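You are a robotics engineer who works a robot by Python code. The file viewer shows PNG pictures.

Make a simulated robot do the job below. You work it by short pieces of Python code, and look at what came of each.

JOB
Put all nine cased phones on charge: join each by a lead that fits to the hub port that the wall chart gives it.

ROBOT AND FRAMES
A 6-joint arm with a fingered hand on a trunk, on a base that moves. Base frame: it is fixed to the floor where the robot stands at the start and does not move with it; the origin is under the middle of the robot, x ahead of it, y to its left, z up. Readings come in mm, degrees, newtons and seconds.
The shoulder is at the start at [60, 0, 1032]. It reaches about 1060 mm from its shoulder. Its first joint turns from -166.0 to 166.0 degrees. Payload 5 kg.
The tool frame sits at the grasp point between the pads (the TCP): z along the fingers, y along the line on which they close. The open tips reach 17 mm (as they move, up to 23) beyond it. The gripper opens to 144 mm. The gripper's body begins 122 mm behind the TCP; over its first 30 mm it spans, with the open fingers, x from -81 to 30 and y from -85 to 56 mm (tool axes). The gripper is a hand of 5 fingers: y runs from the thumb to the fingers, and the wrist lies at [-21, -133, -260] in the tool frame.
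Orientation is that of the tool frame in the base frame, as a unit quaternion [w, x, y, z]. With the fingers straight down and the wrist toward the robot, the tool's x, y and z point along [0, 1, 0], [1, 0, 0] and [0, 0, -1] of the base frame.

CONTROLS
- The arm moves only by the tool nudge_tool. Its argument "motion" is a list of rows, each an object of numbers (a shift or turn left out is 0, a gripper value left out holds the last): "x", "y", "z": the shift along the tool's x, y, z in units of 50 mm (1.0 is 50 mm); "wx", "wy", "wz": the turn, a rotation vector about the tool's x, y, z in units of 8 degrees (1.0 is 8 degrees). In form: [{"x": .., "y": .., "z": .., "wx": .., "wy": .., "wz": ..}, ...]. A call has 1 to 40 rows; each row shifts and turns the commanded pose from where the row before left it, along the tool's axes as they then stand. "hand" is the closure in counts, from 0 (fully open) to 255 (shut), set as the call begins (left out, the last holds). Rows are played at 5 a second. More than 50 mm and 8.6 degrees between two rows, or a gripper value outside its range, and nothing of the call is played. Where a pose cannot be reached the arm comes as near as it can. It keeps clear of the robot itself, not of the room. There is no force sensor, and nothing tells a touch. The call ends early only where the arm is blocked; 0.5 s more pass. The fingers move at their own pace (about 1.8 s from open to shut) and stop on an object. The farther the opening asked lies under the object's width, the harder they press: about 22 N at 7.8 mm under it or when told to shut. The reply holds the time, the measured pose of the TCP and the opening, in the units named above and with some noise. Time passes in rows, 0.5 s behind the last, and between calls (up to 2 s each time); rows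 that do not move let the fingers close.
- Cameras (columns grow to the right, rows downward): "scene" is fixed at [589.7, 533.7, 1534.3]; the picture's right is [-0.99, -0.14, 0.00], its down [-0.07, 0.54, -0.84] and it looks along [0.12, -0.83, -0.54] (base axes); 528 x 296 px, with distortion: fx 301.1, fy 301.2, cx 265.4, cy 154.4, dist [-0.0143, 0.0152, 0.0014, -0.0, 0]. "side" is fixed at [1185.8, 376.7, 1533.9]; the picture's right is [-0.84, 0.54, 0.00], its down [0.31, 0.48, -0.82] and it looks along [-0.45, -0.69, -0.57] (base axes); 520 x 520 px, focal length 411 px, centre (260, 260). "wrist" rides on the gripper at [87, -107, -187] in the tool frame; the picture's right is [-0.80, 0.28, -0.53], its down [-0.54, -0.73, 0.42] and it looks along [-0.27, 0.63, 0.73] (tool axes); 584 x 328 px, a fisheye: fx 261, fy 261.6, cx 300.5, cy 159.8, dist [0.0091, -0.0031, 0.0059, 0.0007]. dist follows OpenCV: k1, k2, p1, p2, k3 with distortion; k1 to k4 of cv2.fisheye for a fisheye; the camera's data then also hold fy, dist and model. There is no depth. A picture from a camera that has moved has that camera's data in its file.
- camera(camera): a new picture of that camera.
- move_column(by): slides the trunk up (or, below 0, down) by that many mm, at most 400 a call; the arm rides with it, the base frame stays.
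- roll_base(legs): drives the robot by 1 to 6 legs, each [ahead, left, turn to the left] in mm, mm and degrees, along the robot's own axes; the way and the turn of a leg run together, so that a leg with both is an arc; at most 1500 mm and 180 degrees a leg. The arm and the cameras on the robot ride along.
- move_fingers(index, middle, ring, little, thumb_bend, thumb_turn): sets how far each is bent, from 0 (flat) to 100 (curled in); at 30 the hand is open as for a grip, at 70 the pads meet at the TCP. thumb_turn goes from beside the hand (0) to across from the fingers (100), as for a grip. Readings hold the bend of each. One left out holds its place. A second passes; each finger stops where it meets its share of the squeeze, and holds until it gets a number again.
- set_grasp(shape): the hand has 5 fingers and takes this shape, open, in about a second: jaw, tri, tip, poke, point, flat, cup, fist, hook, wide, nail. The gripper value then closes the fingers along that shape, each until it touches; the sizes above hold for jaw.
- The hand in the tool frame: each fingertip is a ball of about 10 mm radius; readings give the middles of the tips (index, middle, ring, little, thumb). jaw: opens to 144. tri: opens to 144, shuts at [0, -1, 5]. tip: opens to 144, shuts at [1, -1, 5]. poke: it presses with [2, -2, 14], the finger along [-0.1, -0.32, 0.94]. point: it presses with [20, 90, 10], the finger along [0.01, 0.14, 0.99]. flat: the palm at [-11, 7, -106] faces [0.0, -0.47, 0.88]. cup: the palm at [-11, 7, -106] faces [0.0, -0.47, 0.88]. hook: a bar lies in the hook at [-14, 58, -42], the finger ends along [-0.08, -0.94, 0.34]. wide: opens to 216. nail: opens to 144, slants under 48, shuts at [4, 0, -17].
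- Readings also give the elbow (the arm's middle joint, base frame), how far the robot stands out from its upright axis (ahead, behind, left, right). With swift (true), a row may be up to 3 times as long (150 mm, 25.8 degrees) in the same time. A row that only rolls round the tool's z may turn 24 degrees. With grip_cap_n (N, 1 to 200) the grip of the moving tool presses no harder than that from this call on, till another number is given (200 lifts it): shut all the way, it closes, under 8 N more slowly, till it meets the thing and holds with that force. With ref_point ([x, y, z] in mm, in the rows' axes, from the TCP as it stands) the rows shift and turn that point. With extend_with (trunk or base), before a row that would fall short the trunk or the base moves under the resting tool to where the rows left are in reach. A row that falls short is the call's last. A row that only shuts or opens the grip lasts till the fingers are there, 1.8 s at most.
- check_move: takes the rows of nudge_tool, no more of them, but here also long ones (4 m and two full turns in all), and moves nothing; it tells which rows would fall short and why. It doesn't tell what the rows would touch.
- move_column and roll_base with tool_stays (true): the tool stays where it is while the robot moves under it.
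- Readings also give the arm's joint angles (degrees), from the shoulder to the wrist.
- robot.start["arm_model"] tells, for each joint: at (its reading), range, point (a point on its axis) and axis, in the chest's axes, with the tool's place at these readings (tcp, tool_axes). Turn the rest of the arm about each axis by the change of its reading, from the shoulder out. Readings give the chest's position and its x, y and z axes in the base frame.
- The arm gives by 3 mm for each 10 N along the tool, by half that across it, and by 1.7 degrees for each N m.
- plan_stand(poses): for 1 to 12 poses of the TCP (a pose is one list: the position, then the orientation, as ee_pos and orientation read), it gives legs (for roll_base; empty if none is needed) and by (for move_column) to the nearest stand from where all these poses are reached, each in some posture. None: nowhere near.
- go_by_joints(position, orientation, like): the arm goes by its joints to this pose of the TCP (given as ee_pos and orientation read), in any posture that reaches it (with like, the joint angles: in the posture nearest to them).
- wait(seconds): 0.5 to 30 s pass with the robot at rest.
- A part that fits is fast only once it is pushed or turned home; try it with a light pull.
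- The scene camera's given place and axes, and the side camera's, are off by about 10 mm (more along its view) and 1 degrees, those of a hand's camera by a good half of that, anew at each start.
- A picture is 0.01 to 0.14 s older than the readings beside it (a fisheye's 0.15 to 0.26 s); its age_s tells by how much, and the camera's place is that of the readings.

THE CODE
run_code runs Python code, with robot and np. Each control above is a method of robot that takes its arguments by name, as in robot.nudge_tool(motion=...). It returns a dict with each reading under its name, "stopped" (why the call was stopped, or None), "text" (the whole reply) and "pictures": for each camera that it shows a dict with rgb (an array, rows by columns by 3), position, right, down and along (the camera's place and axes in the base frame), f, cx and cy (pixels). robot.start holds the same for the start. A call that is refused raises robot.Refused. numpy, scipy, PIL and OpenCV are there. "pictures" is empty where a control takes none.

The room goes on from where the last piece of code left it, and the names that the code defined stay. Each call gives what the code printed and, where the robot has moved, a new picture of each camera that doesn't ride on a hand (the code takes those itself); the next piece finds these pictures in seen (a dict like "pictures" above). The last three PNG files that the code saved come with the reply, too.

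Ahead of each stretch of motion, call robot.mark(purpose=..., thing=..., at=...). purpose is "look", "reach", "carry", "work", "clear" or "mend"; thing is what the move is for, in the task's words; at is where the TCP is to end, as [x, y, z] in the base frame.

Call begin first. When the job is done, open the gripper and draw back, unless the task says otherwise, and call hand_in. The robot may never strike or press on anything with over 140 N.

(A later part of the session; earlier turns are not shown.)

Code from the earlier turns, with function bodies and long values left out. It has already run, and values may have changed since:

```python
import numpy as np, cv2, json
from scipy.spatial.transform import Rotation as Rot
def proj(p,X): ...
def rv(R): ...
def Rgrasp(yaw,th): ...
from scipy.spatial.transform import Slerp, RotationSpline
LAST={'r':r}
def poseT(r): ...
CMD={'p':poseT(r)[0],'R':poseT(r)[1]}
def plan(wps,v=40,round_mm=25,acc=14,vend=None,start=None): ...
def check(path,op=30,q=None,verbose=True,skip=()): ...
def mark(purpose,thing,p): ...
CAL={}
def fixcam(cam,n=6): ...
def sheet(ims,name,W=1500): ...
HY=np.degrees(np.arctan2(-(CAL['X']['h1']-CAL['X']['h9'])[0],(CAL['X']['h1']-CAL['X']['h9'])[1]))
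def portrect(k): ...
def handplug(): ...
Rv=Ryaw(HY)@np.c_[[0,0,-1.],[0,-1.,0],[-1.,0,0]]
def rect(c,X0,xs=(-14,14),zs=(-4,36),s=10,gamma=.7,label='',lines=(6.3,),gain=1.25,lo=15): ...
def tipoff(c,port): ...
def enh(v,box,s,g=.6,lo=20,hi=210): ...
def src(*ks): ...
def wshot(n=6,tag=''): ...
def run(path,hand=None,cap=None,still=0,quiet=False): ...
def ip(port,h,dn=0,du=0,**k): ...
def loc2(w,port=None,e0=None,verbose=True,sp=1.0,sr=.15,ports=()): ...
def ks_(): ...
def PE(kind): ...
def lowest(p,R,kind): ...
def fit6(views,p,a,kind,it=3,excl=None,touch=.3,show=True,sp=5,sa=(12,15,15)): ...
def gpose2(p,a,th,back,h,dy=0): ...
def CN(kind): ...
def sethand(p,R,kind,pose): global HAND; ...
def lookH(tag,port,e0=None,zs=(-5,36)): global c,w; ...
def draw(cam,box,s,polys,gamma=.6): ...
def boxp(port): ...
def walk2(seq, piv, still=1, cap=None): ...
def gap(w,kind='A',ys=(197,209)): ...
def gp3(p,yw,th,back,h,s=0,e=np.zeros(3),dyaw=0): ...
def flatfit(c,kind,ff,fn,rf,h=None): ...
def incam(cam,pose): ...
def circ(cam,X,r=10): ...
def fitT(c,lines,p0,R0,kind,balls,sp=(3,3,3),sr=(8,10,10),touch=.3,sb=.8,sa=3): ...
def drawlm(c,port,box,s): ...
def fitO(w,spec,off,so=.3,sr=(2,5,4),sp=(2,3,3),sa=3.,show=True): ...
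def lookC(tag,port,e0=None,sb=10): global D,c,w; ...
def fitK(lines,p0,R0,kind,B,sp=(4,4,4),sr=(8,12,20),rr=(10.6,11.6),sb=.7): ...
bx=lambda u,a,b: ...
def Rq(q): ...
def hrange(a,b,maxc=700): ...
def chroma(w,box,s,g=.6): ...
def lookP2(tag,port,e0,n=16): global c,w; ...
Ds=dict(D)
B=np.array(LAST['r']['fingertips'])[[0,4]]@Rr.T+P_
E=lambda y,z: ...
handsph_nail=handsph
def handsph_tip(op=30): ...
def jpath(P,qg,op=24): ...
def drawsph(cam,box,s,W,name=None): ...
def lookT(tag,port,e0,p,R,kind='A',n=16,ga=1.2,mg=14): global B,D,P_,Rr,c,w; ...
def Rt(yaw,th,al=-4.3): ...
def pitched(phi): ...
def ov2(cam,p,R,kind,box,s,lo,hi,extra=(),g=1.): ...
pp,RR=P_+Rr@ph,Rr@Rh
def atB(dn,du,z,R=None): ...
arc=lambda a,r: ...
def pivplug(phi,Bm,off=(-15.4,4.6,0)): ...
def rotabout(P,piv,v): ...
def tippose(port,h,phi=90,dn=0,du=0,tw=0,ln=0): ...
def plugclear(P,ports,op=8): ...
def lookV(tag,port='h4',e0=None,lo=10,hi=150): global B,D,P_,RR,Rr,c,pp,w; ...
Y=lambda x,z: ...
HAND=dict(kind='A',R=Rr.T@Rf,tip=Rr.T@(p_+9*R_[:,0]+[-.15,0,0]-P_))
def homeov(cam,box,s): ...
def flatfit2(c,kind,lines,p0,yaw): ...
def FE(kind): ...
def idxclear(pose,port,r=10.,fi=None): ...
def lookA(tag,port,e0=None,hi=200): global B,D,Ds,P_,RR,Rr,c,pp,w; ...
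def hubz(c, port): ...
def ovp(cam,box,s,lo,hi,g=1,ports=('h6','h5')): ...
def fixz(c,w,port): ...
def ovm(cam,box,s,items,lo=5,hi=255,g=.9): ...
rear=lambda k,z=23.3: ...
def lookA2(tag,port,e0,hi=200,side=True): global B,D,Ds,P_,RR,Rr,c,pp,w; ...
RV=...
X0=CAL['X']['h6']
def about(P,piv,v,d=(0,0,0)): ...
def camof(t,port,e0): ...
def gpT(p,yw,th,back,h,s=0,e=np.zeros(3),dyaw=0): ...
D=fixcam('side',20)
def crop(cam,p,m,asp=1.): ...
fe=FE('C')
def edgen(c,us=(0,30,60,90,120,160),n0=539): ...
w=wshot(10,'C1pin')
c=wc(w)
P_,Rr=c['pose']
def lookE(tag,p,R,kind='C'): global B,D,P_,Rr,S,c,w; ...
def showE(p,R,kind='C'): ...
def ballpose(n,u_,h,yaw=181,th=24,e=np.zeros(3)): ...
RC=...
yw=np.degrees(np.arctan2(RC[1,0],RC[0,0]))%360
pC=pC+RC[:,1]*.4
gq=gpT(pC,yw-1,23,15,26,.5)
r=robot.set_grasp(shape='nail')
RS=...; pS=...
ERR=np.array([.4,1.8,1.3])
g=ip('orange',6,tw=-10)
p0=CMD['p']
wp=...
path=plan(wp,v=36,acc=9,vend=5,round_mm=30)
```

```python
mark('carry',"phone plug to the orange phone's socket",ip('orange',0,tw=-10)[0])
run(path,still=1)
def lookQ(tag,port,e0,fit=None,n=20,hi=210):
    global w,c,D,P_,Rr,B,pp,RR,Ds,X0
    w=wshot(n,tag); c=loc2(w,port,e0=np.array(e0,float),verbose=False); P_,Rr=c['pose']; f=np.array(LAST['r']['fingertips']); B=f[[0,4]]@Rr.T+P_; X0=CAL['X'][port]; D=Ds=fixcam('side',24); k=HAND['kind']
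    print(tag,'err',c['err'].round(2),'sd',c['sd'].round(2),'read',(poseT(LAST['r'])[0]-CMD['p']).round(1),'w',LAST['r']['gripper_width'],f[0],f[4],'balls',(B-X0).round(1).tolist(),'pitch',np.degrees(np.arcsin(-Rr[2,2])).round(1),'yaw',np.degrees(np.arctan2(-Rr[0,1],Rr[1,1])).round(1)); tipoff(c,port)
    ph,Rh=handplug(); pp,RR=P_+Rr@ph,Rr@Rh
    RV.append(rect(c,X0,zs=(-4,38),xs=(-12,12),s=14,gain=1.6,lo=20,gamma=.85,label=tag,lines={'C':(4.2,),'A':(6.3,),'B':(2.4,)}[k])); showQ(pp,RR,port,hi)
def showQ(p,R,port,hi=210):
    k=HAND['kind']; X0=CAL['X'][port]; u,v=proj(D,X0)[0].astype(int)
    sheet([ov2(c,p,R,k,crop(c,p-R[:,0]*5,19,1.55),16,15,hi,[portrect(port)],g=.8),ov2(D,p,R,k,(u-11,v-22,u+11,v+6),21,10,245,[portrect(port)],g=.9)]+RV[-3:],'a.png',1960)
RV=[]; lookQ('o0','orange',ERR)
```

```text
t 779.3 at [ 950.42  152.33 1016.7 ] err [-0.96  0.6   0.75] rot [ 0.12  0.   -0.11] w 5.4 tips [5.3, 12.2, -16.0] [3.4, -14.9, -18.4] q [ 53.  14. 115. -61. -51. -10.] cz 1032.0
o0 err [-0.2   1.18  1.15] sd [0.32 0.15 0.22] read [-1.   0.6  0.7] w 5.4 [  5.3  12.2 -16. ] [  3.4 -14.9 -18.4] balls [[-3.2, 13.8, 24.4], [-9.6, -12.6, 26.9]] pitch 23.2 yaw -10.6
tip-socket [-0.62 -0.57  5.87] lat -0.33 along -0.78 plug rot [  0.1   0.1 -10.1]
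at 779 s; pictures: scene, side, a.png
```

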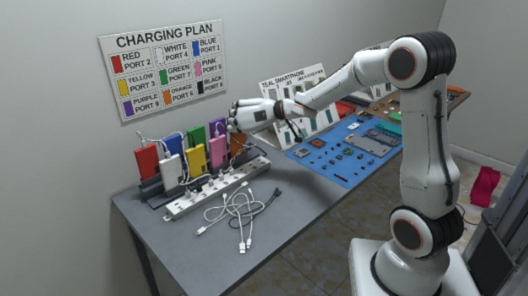

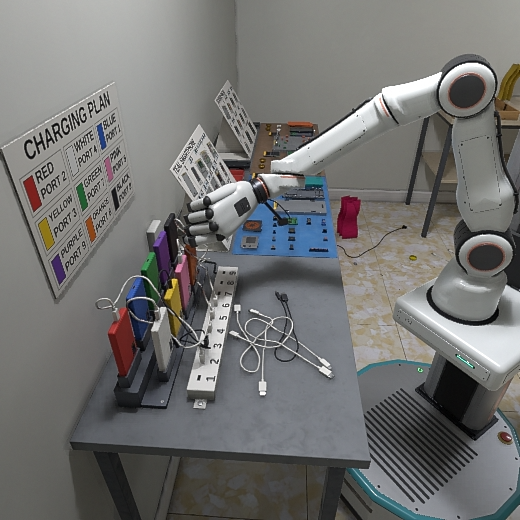

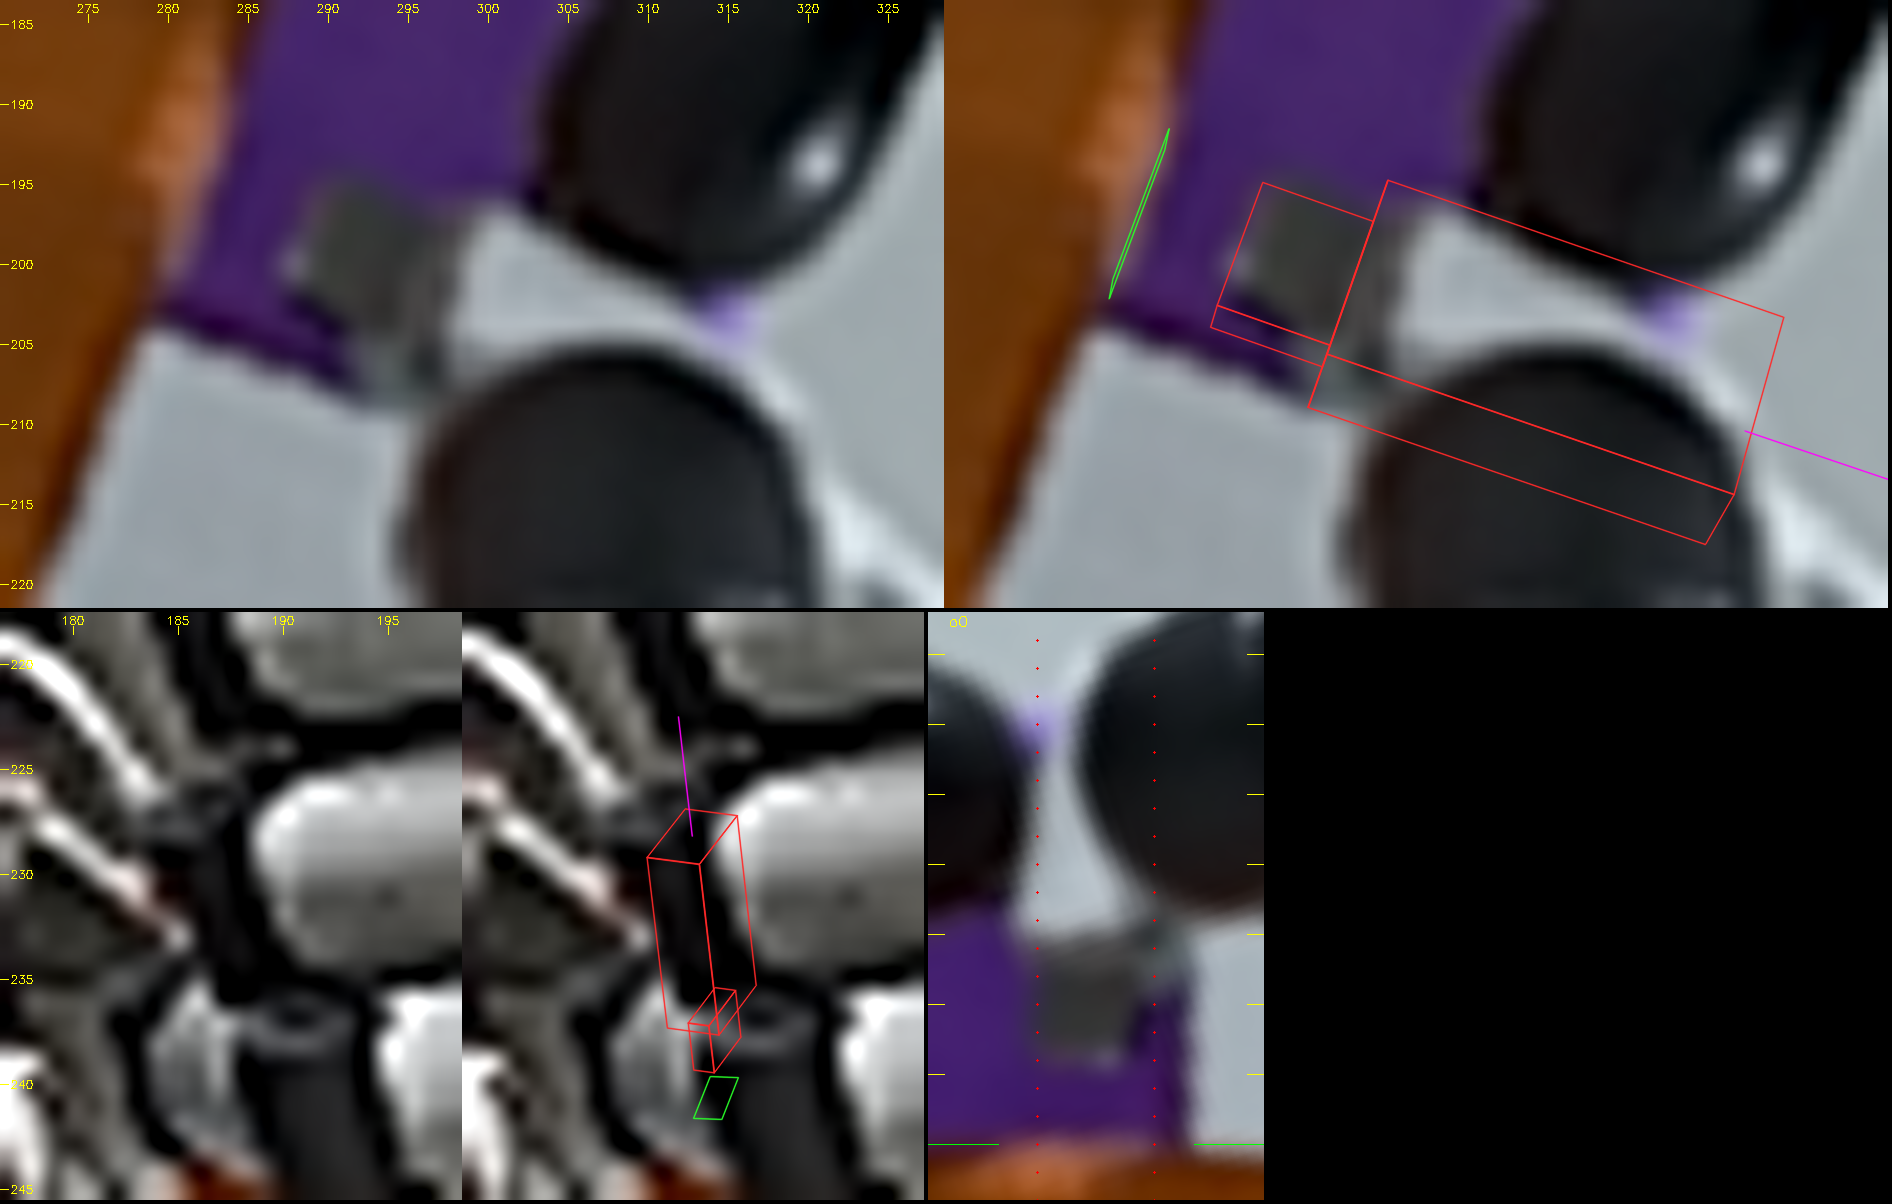

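```python
S=fixcam('scene',16)
sheet([enh(D,(140,175,260,300),8,g=.75,lo=10,hi=230),enh(S,(190,85,290,185),9,g=.75,lo=10,hi=215)],'b.png',1900)
pc=PE('C'); Ld,Wd,Hd=23.2,5.8,3.25
L=[(c,*pc['far'],(300,196.1),.4),(c,*pc['far'],(306,199.2),.7),(c,*pc['sf'],(299.1,198),.4),(c,*pc['sf'],(297.6,204),.4),(c,*pc['mfar'],(291,194.6),.5),(c,*pc['mfar'],(294,196),.6),(c,*pc['mnear'],(288.5,201.8),.5),(c,*pc['mnear'],(291.5,204.2),.5),
   (c,(6.5,-4,0),(6.5,4,0),(289.8,196),.7),(c,(6.5,-4,0),(6.5,4,0),(288,200.5),.7),(c,(0,Wd-.4,-Hd),(0,Wd-.4,Hd),(294,208.8),.8),(c,*pc['ax'],(323,216.5),1.)]
R0=Rot.from_rotvec(np.radians([0,22,0])).as_matrix()@RR; Bm=B.mean(0)+[7.5,0,0]; p0=Bm+R0[:,0]*14
p_,R_=fitK(L,p0,R0,'C',B,sp=(4,4,4),sr=(8,15,15),rr=(10.8,10.8),sb=.8)
print('tip',(p_+6.5*R_[:,0]-X0).round(1),'rot',np.degrees(rv(R_@Rv.T)).round(1),'balls',((B-p_)@R_).round(1)); showQ(p_,R_,'orange')
```

```text
v [ 0.7 -1.8  1.  -0.9 -0.2 -6.7] sd [1.5 0.6 0.4 2.8 6.4 6.1] res [-0.   0.2 -0.5 -0.2 -0.3  0.1  0.9 -0.5  1.3  2.2  1.  -0.3  0.4 -0.1]
tip [-5.9 -0.9  7.6] rot [ -1.4  21.9 -16.8] balls [[ -9.5 -13.5   8.1]
 [-10.3  13.7   6.9]]
at 779 s; pictures: b.png, a.png
```

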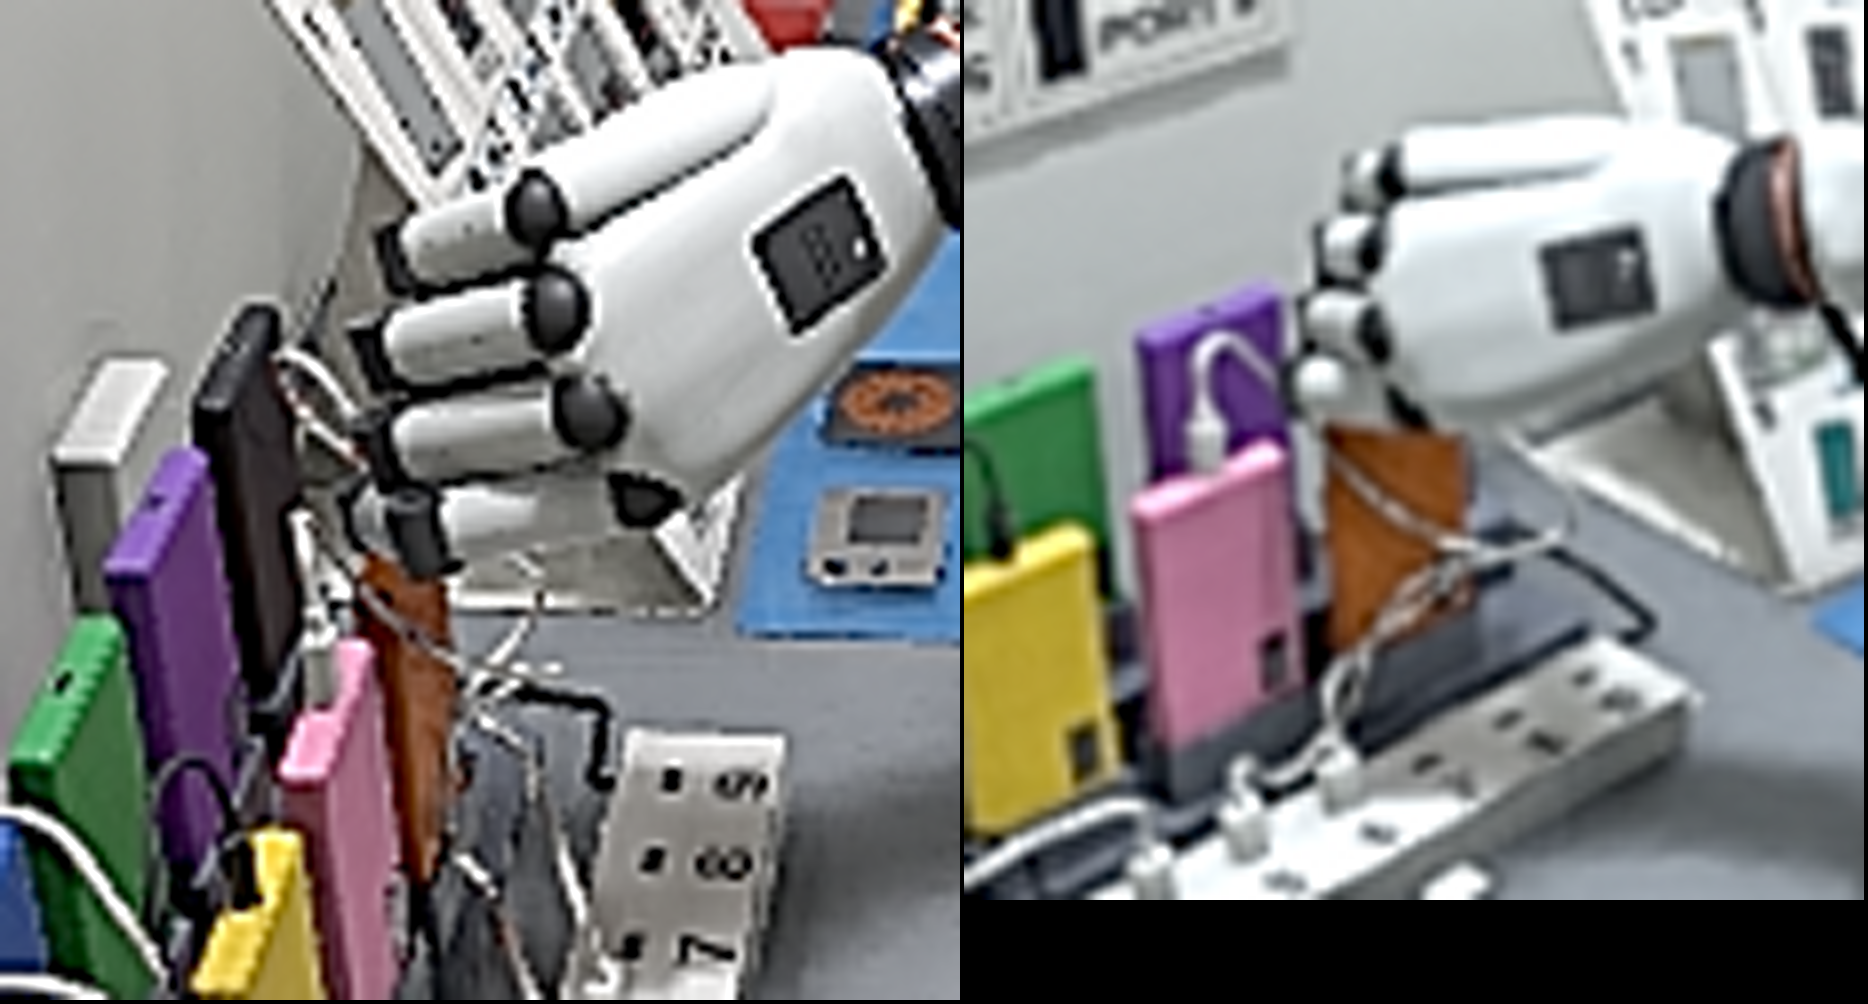

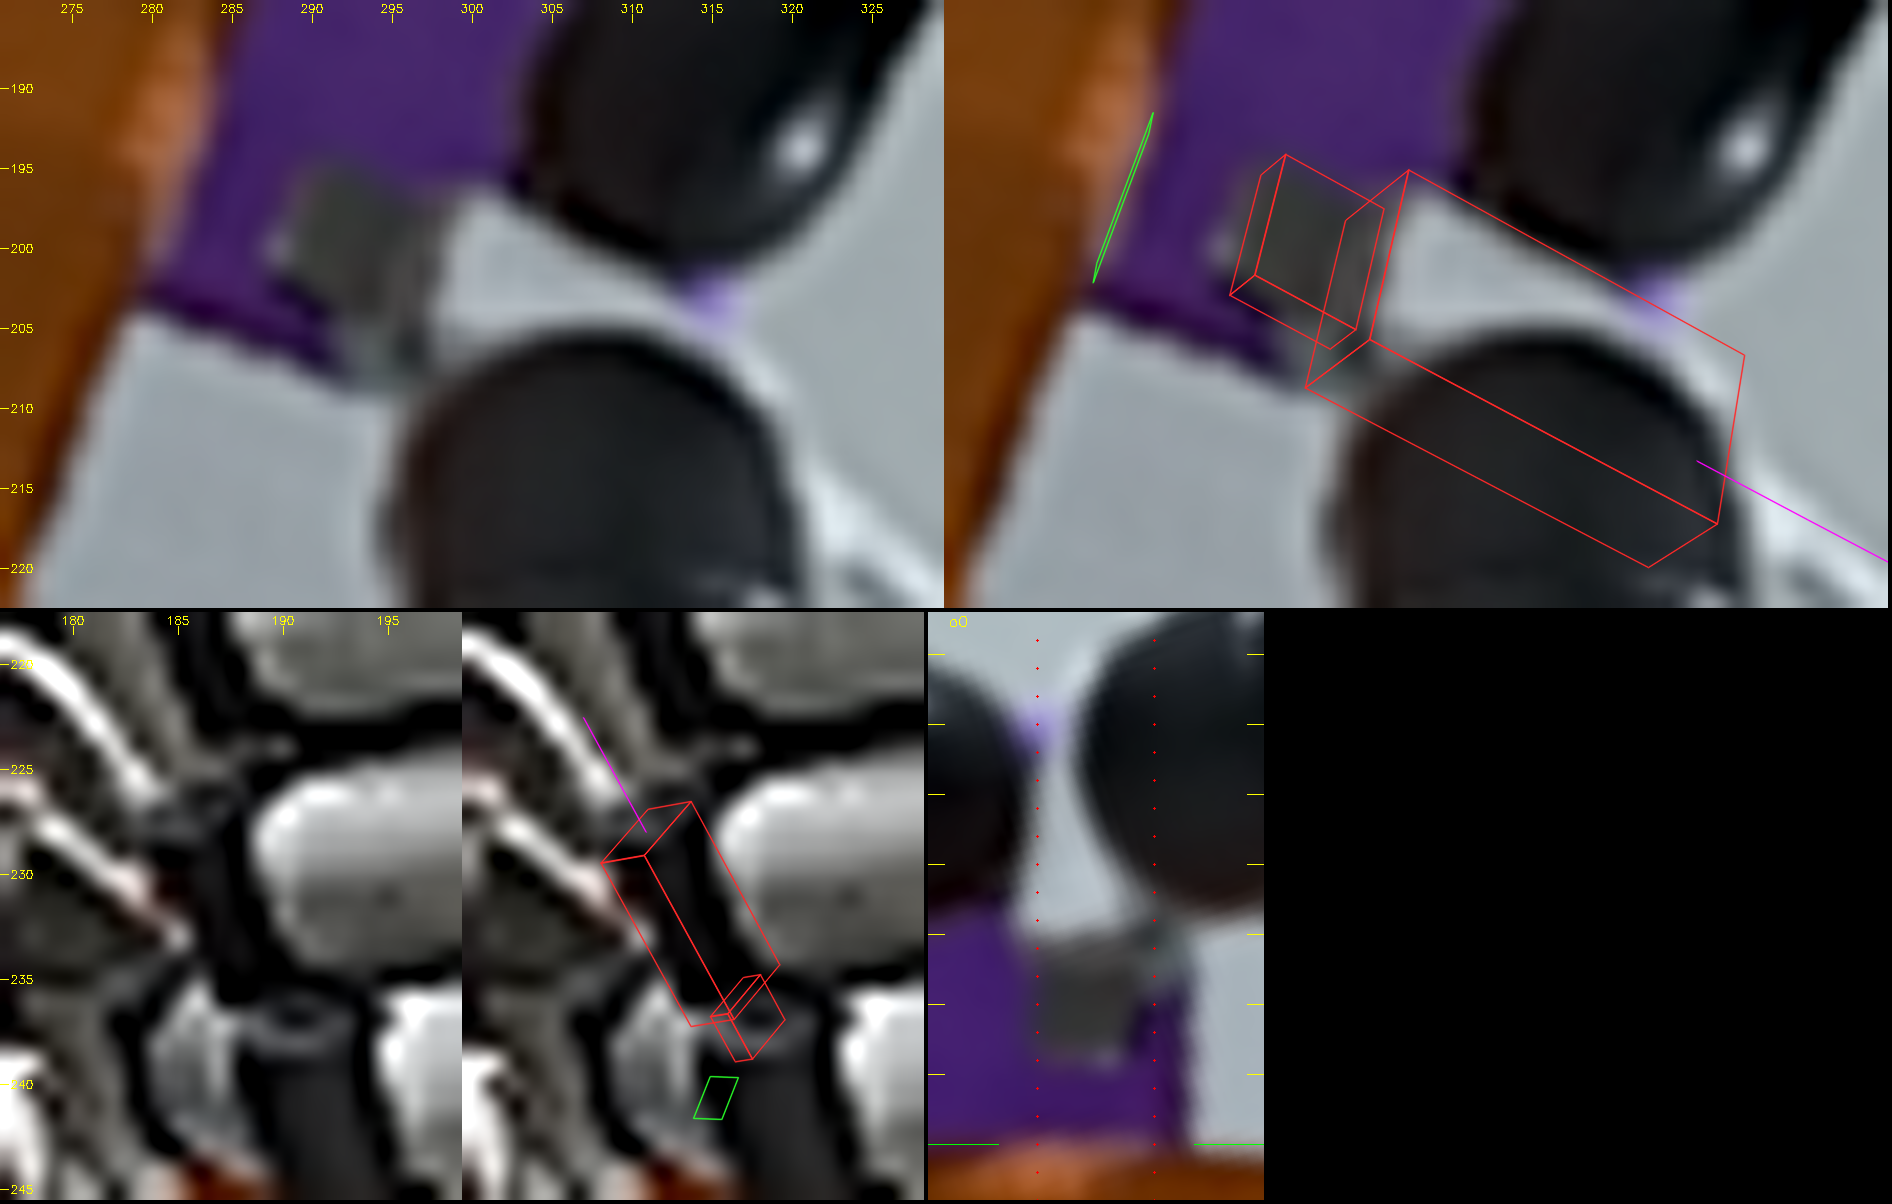

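```python
L2=L+[(D,*pc['ax'],(183.3,226),.5)]
p_,R_=fitK(L2,p_,R_,'C',B,sp=(4,4,4),sr=(8,15,15),rr=(10.8,10.8),sb=.8)
print('tip',(p_+6.5*R_[:,0]-X0).round(1),'rot',np.degrees(rv(R_@Rv.T)).round(1),'balls',((B-p_)@R_).round(1))
sethand(p_,R_,'C',c['pose']); ERR=np.array([-.2,1.2,1.15])
g=ip('orange',5.5,tw=-2); print('pitch',np.degrees(np.arcsin(-g[1][2,2])),'yaw',np.degrees(np.arctan2(-g[1][0,1],g[1][1,1])),g[1][2,1])
T0=P_+Rr@HAND['tip']; path=[]
for f in(.08,.25,.48,.7,.88,1):
    R=Slerp([0,1],Rot.from_matrix([CMD['R'],g[1]]))(f).as_matrix(); T=T0*(1-f)+(X0+[0,0,5.5])*f; path.append((T-ERR-R@HAND['tip'],R))
check(path,6); check([ip('orange',-4,tw=-2)],6)
```

```text
v [-0.5 -0.2 -0.2 -1.   3.4  0.8] sd [1.3 0.5 0.4 2.5 3.5 5.3] res [-0.   0.3 -0.8  0.  -0.4  0.1  0.9 -0.4  1.1  2.3  1.2 -0.2  0.3  0.5  0.2]
tip [-6.7 -1.2  7.6] rot [ -3.   25.1 -16.2] balls [[-10.  -13.4   8.2]
 [ -9.8  13.8   7.2]]
tip [ 20.85  -3.35 -10.04] rot [  6.4 -21.4   5.6] pinch [ 4.9 -2.2 -9.6]
pitch -1.6796946527119356 yaw 4.907750259071522 0.07383685860016731
rows 6 ikerr 0.0 qend [ 60.  29. 113. -39. -93. -25.] qmin [ 53.  15. 113. -58. -93. -25.] qmax [ 60.  29. 116. -39. -54. -13.] dq [ 2.  4.  1.  5. 10.  4.]
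  clear {'table': (45.8, 77, 5), 'hub': (66.8, 76, 5), 'front': (-1.3, 14, 5), 'back': (41.7, 0, 0)}
rows 1 ikerr 0.0 qend [ 60.  30. 113. -39. -93. -26.] qmin [ 60.  30. 113. -39. -93. -26.] qmax [ 60.  30. 113. -39. -93. -26.] dq 
  clear {'table': (36.3, 77, 0), 'hub': (62.6, 76, 0), 'front': (-8.5, 14, 0), 'back': (45.3, 11, 0)}
at 779 s; pictures: none, as the robot has not moved
```

```python
g=ip('orange',5.5,tw=-6,tilt=-2.5,lean=1); print('pitch',np.degrees(np.arcsin(-g[1][2,2])),'yaw',np.degrees(np.arctan2(-g[1][0,1],g[1][1,1])),g[1][2,1])
path=[]
for f in(.08,.25,.48,.7,.88,1):
    R=Slerp([0,1],Rot.from_matrix([CMD['R'],g[1]]))(f).as_matrix(); T=T0*(1-f)+(X0+[0,0,5.5])*f; path.append((T-ERR-R@HAND['tip'],R))
check(path,6); run(path,still=1,cap=7,quiet=True)
lookQ('o1','orange',ERR)
```

```text
pitch -0.516309263969354 yaw 0.845077390528256 0.03156327437654595
rows 6 ikerr 0.0 qend [ 58.  26. 116. -38. -86. -30.] qmin [ 53.  15. 115. -58. -86. -30.] qmax [ 58.  26. 117. -38. -53. -13.] dq [1. 3. 1. 6. 8. 5.]
  clear {'table': (54.7, 77, 5), 'front': (1.5, 14, 5), 'back': (41.6, 0, 0)}
o1 err [-0.76  1.57  2.24] sd [0.24 0.16 0.14] read [-0.4  0.7  0.2] w 4.8 [  4.7  12.4 -15.1] [  3.4 -14.9 -18.4] balls [[-6.0, 15.5, 23.2], [-8.9, -11.9, 23.6]] pitch -0.6 yaw 1.0
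tip-socket [-0.53  0.33  6.58] lat 0.56 along -0.27 plug rot [-2.5  0.9 -5.9]
at 781 s; pictures: scene, side, a.png
```

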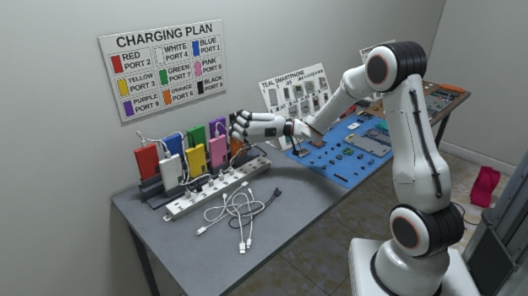

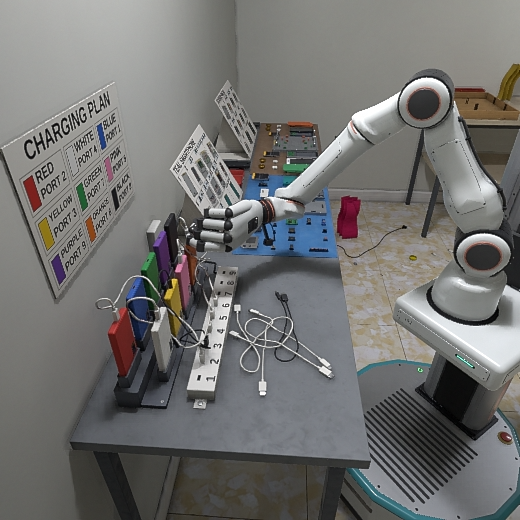

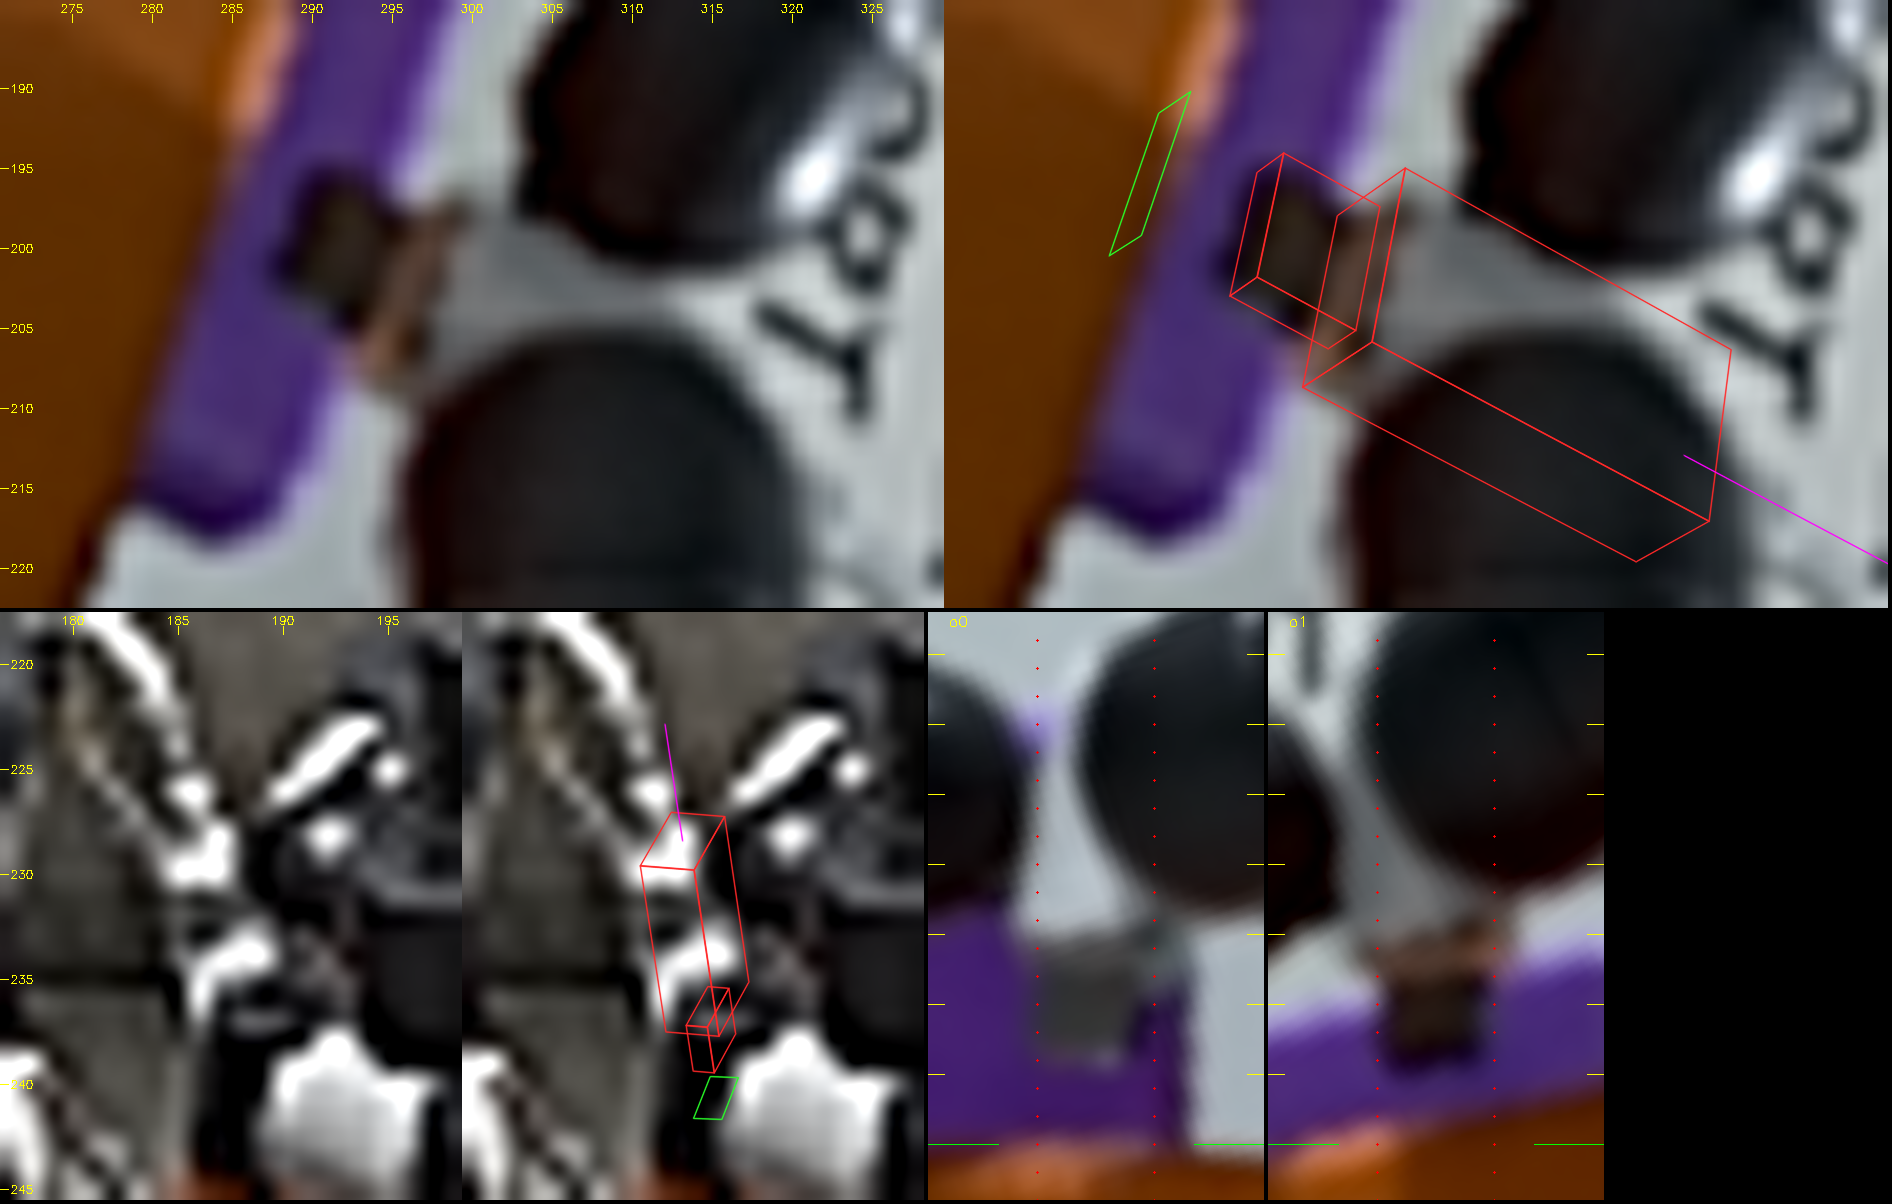

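```python
c_o1=c
L=[(c,*pc['far'],(300,196.6),.6),(c,*pc['far'],(313,203),.8),(c,*pc['sf'],(299.4,199),.4),(c,*pc['sf'],(297.2,206),.4),(c,*pc['mfar'],(291.3,194.8),.4),(c,*pc['mfar'],(294.2,196.6),.5),(c,*pc['mnear'],(289,202.9),.4),(c,*pc['mnear'],(292,205),.4),
   (c,*pc['te'],(289.2,196.5),.5),(c,*pc['te'],(287.8,200.8),.5),(c,(0,Wd-.4,-Hd),(0,Wd-.4,Hd),(295,209),.7),(c,*pc['ax'],(323,216.5),1.5),
   (D,(-Ld,-Wd,-Hd),(-Ld,Wd,-Hd),(184.3,229.7),.4),(D,(-Ld,-Wd,Hd),(-Ld,Wd,Hd),(187.7,229),.4),(D,*pc['rb'],(185.8,230.6),.4),(D,*pc['ax'],(185.5,226),.4)]
p_,R_=fitK(L,pp,RR,'C',B,sp=(4,4,4),sr=(8,10,10),rr=(10.8,10.8),sb=.8)
print('tip',(p_+6.5*R_[:,0]-X0).round(1),'rot',np.degrees(rv(R_@Rv.T)).round(1),'balls',((B-p_)@R_).round(1)); showQ(p_,R_,'orange')
# side camera check on the sockets in view
it=[(portrect(k),(40,255,40)) for k in('purple','green','black','orange')]+[(CAL['X']['pink']+np.array([[-3.25,-5.8,23.2],[3.25,-5.8,23.2],[3.25,5.8,23.2],[-3.25,5.8,23.2]]),(255,40,40))]
sheet([ovm(D,(140,205,200,275),16,it)],'b.png',1900)
```

```text
v [-0.7 -0.8 -0.7 -3.8  5.7  2.8] sd [0.8 0.6 0.6 1.5 2.3 4.5] res [-0.3  0.5 -2.6  0.3  0.2 -0.2  0.8 -0.4  0.4  1.7  2.1 -0.1 -1.1  0.3 -0.7  0.   0.3  0.4]
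tip [-1.8 -0.9  6. ] rot [-6.7  6.4 -3. ] balls [[-11.9 -14.    7.1]
 [ -8.9  13.3   8.2]]
at 781 s; pictures: a.png, b.png
```

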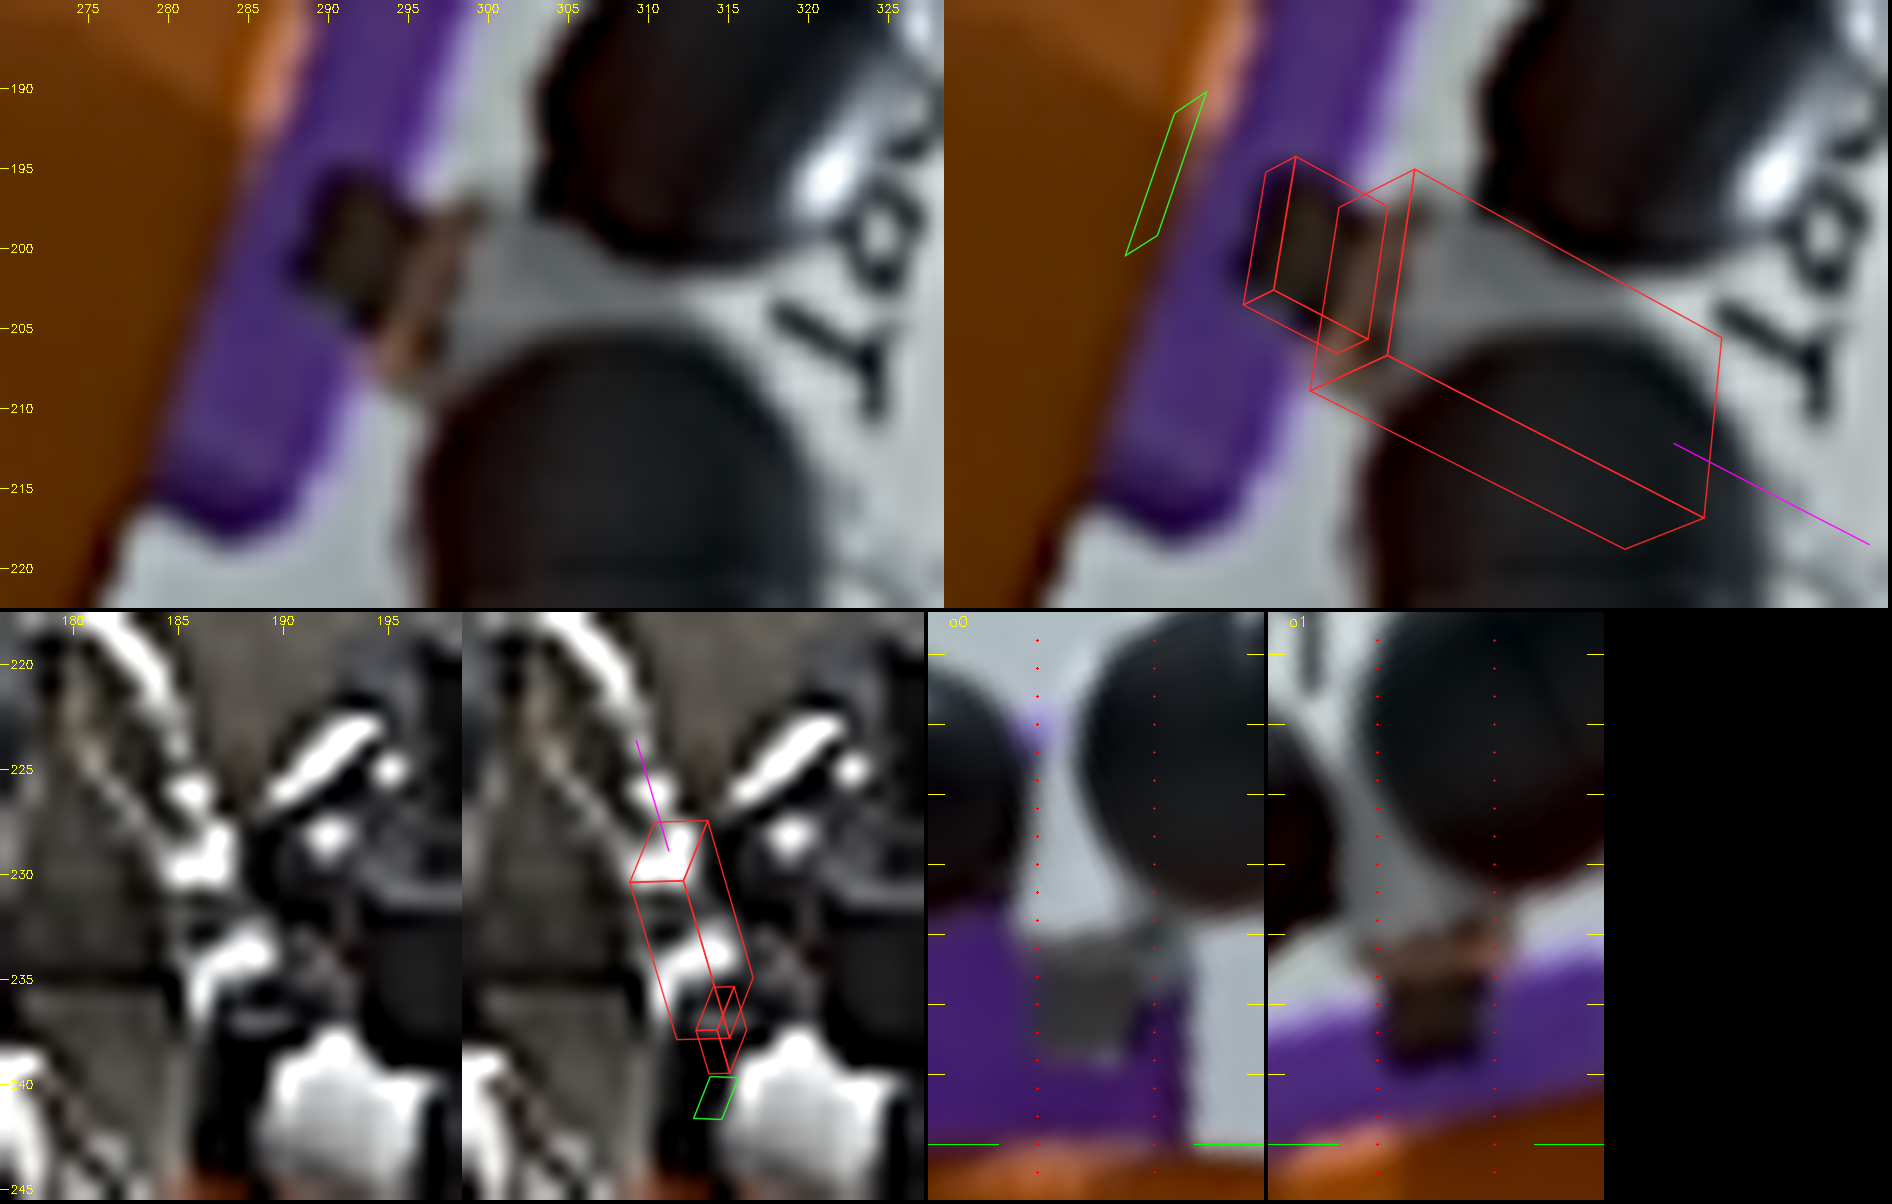

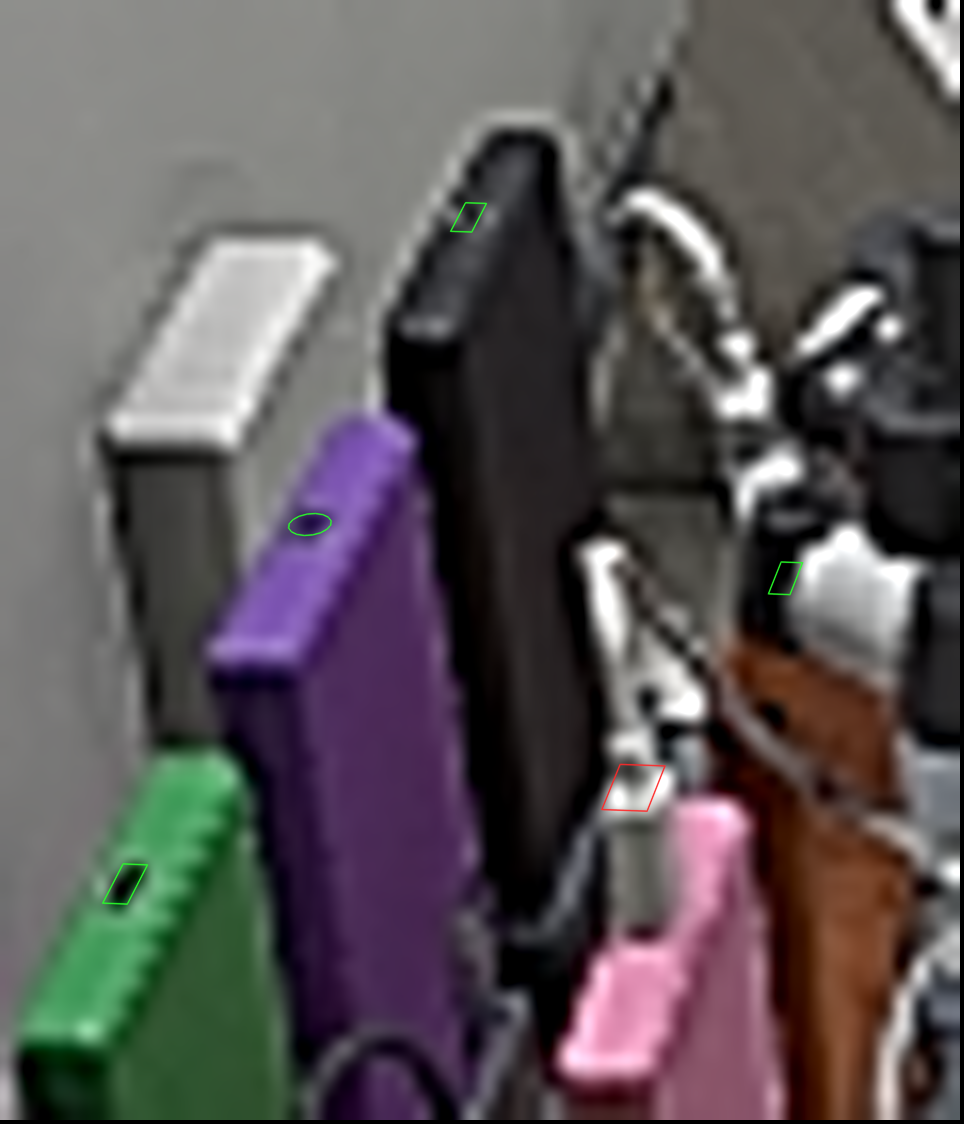

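```python
Rf=Rot.from_rotvec(np.radians([-4.5,6.2,-2])).as_matrix()@Rv; tipw=p_+6.5*R_[:,0]+[.1,.1,0]
sethand(tipw-6.5*Rf[:,0],Rf,'C',c['pose']); ERR=np.array([-.5,1.5,1.8])
kw=dict(tilt=-3,lean=3)
path=[ip('orange',3.5,tw=-1,dn=-.8,**kw),ip('orange',1.6,tw=0,dn=-.3,**kw),ip('orange',.6,tw=0,dn=-.2,**kw),ip('orange',-.3,tw=-3,dn=-.1,**kw),ip('orange',-1.0,tw=2,dn=0,**kw),ip('orange',-1.6,tw=-1,dn=0,**kw)]
check(path,6); mark('work',"phone plug into the orange phone",ip('orange',-6.5,**kw)[0])
run(path[:2],still=1,quiet=True); lookQ('o2','orange',ERR)
```

```text
tip [ 21.43  -4.5  -11.25] rot [  2.3 -26.7   6.8] pinch [ 5.6 -2.8 -9.3]
rows 6 ikerr 0.0 qend [ 58.  30. 115. -35. -92. -31.] qmin [ 58.  29. 112. -38. -95. -33.] qmax [ 59.  31. 116. -33. -91. -28.] dq [2. 2. 4. 5. 4. 5.]
  clear {'table': (33.8, 77, 5), 'hub': (58.0, 76, 5), 'front': (-7.4, 14, 4), 'back': (44.5, 11, 4)}
o2 err [-0.25  1.05  1.92] sd [0.25 0.18 0.14] read [-0.4 -1.3  0.1] w 5.3 [  4.7  12.4 -15.1] [  3.4 -14.9 -18.4] balls [[-5.8, 15.3, 19.0], [-7.8, -12.2, 18.6]] pitch -4.1 yaw 3.0
tip-socket [ 0.06 -0.46  1.68] lat -0.41 along -0.21 plug rot [-3.1  2.7 -0.2]
at 782 s; pictures: scene, side, a.png
```

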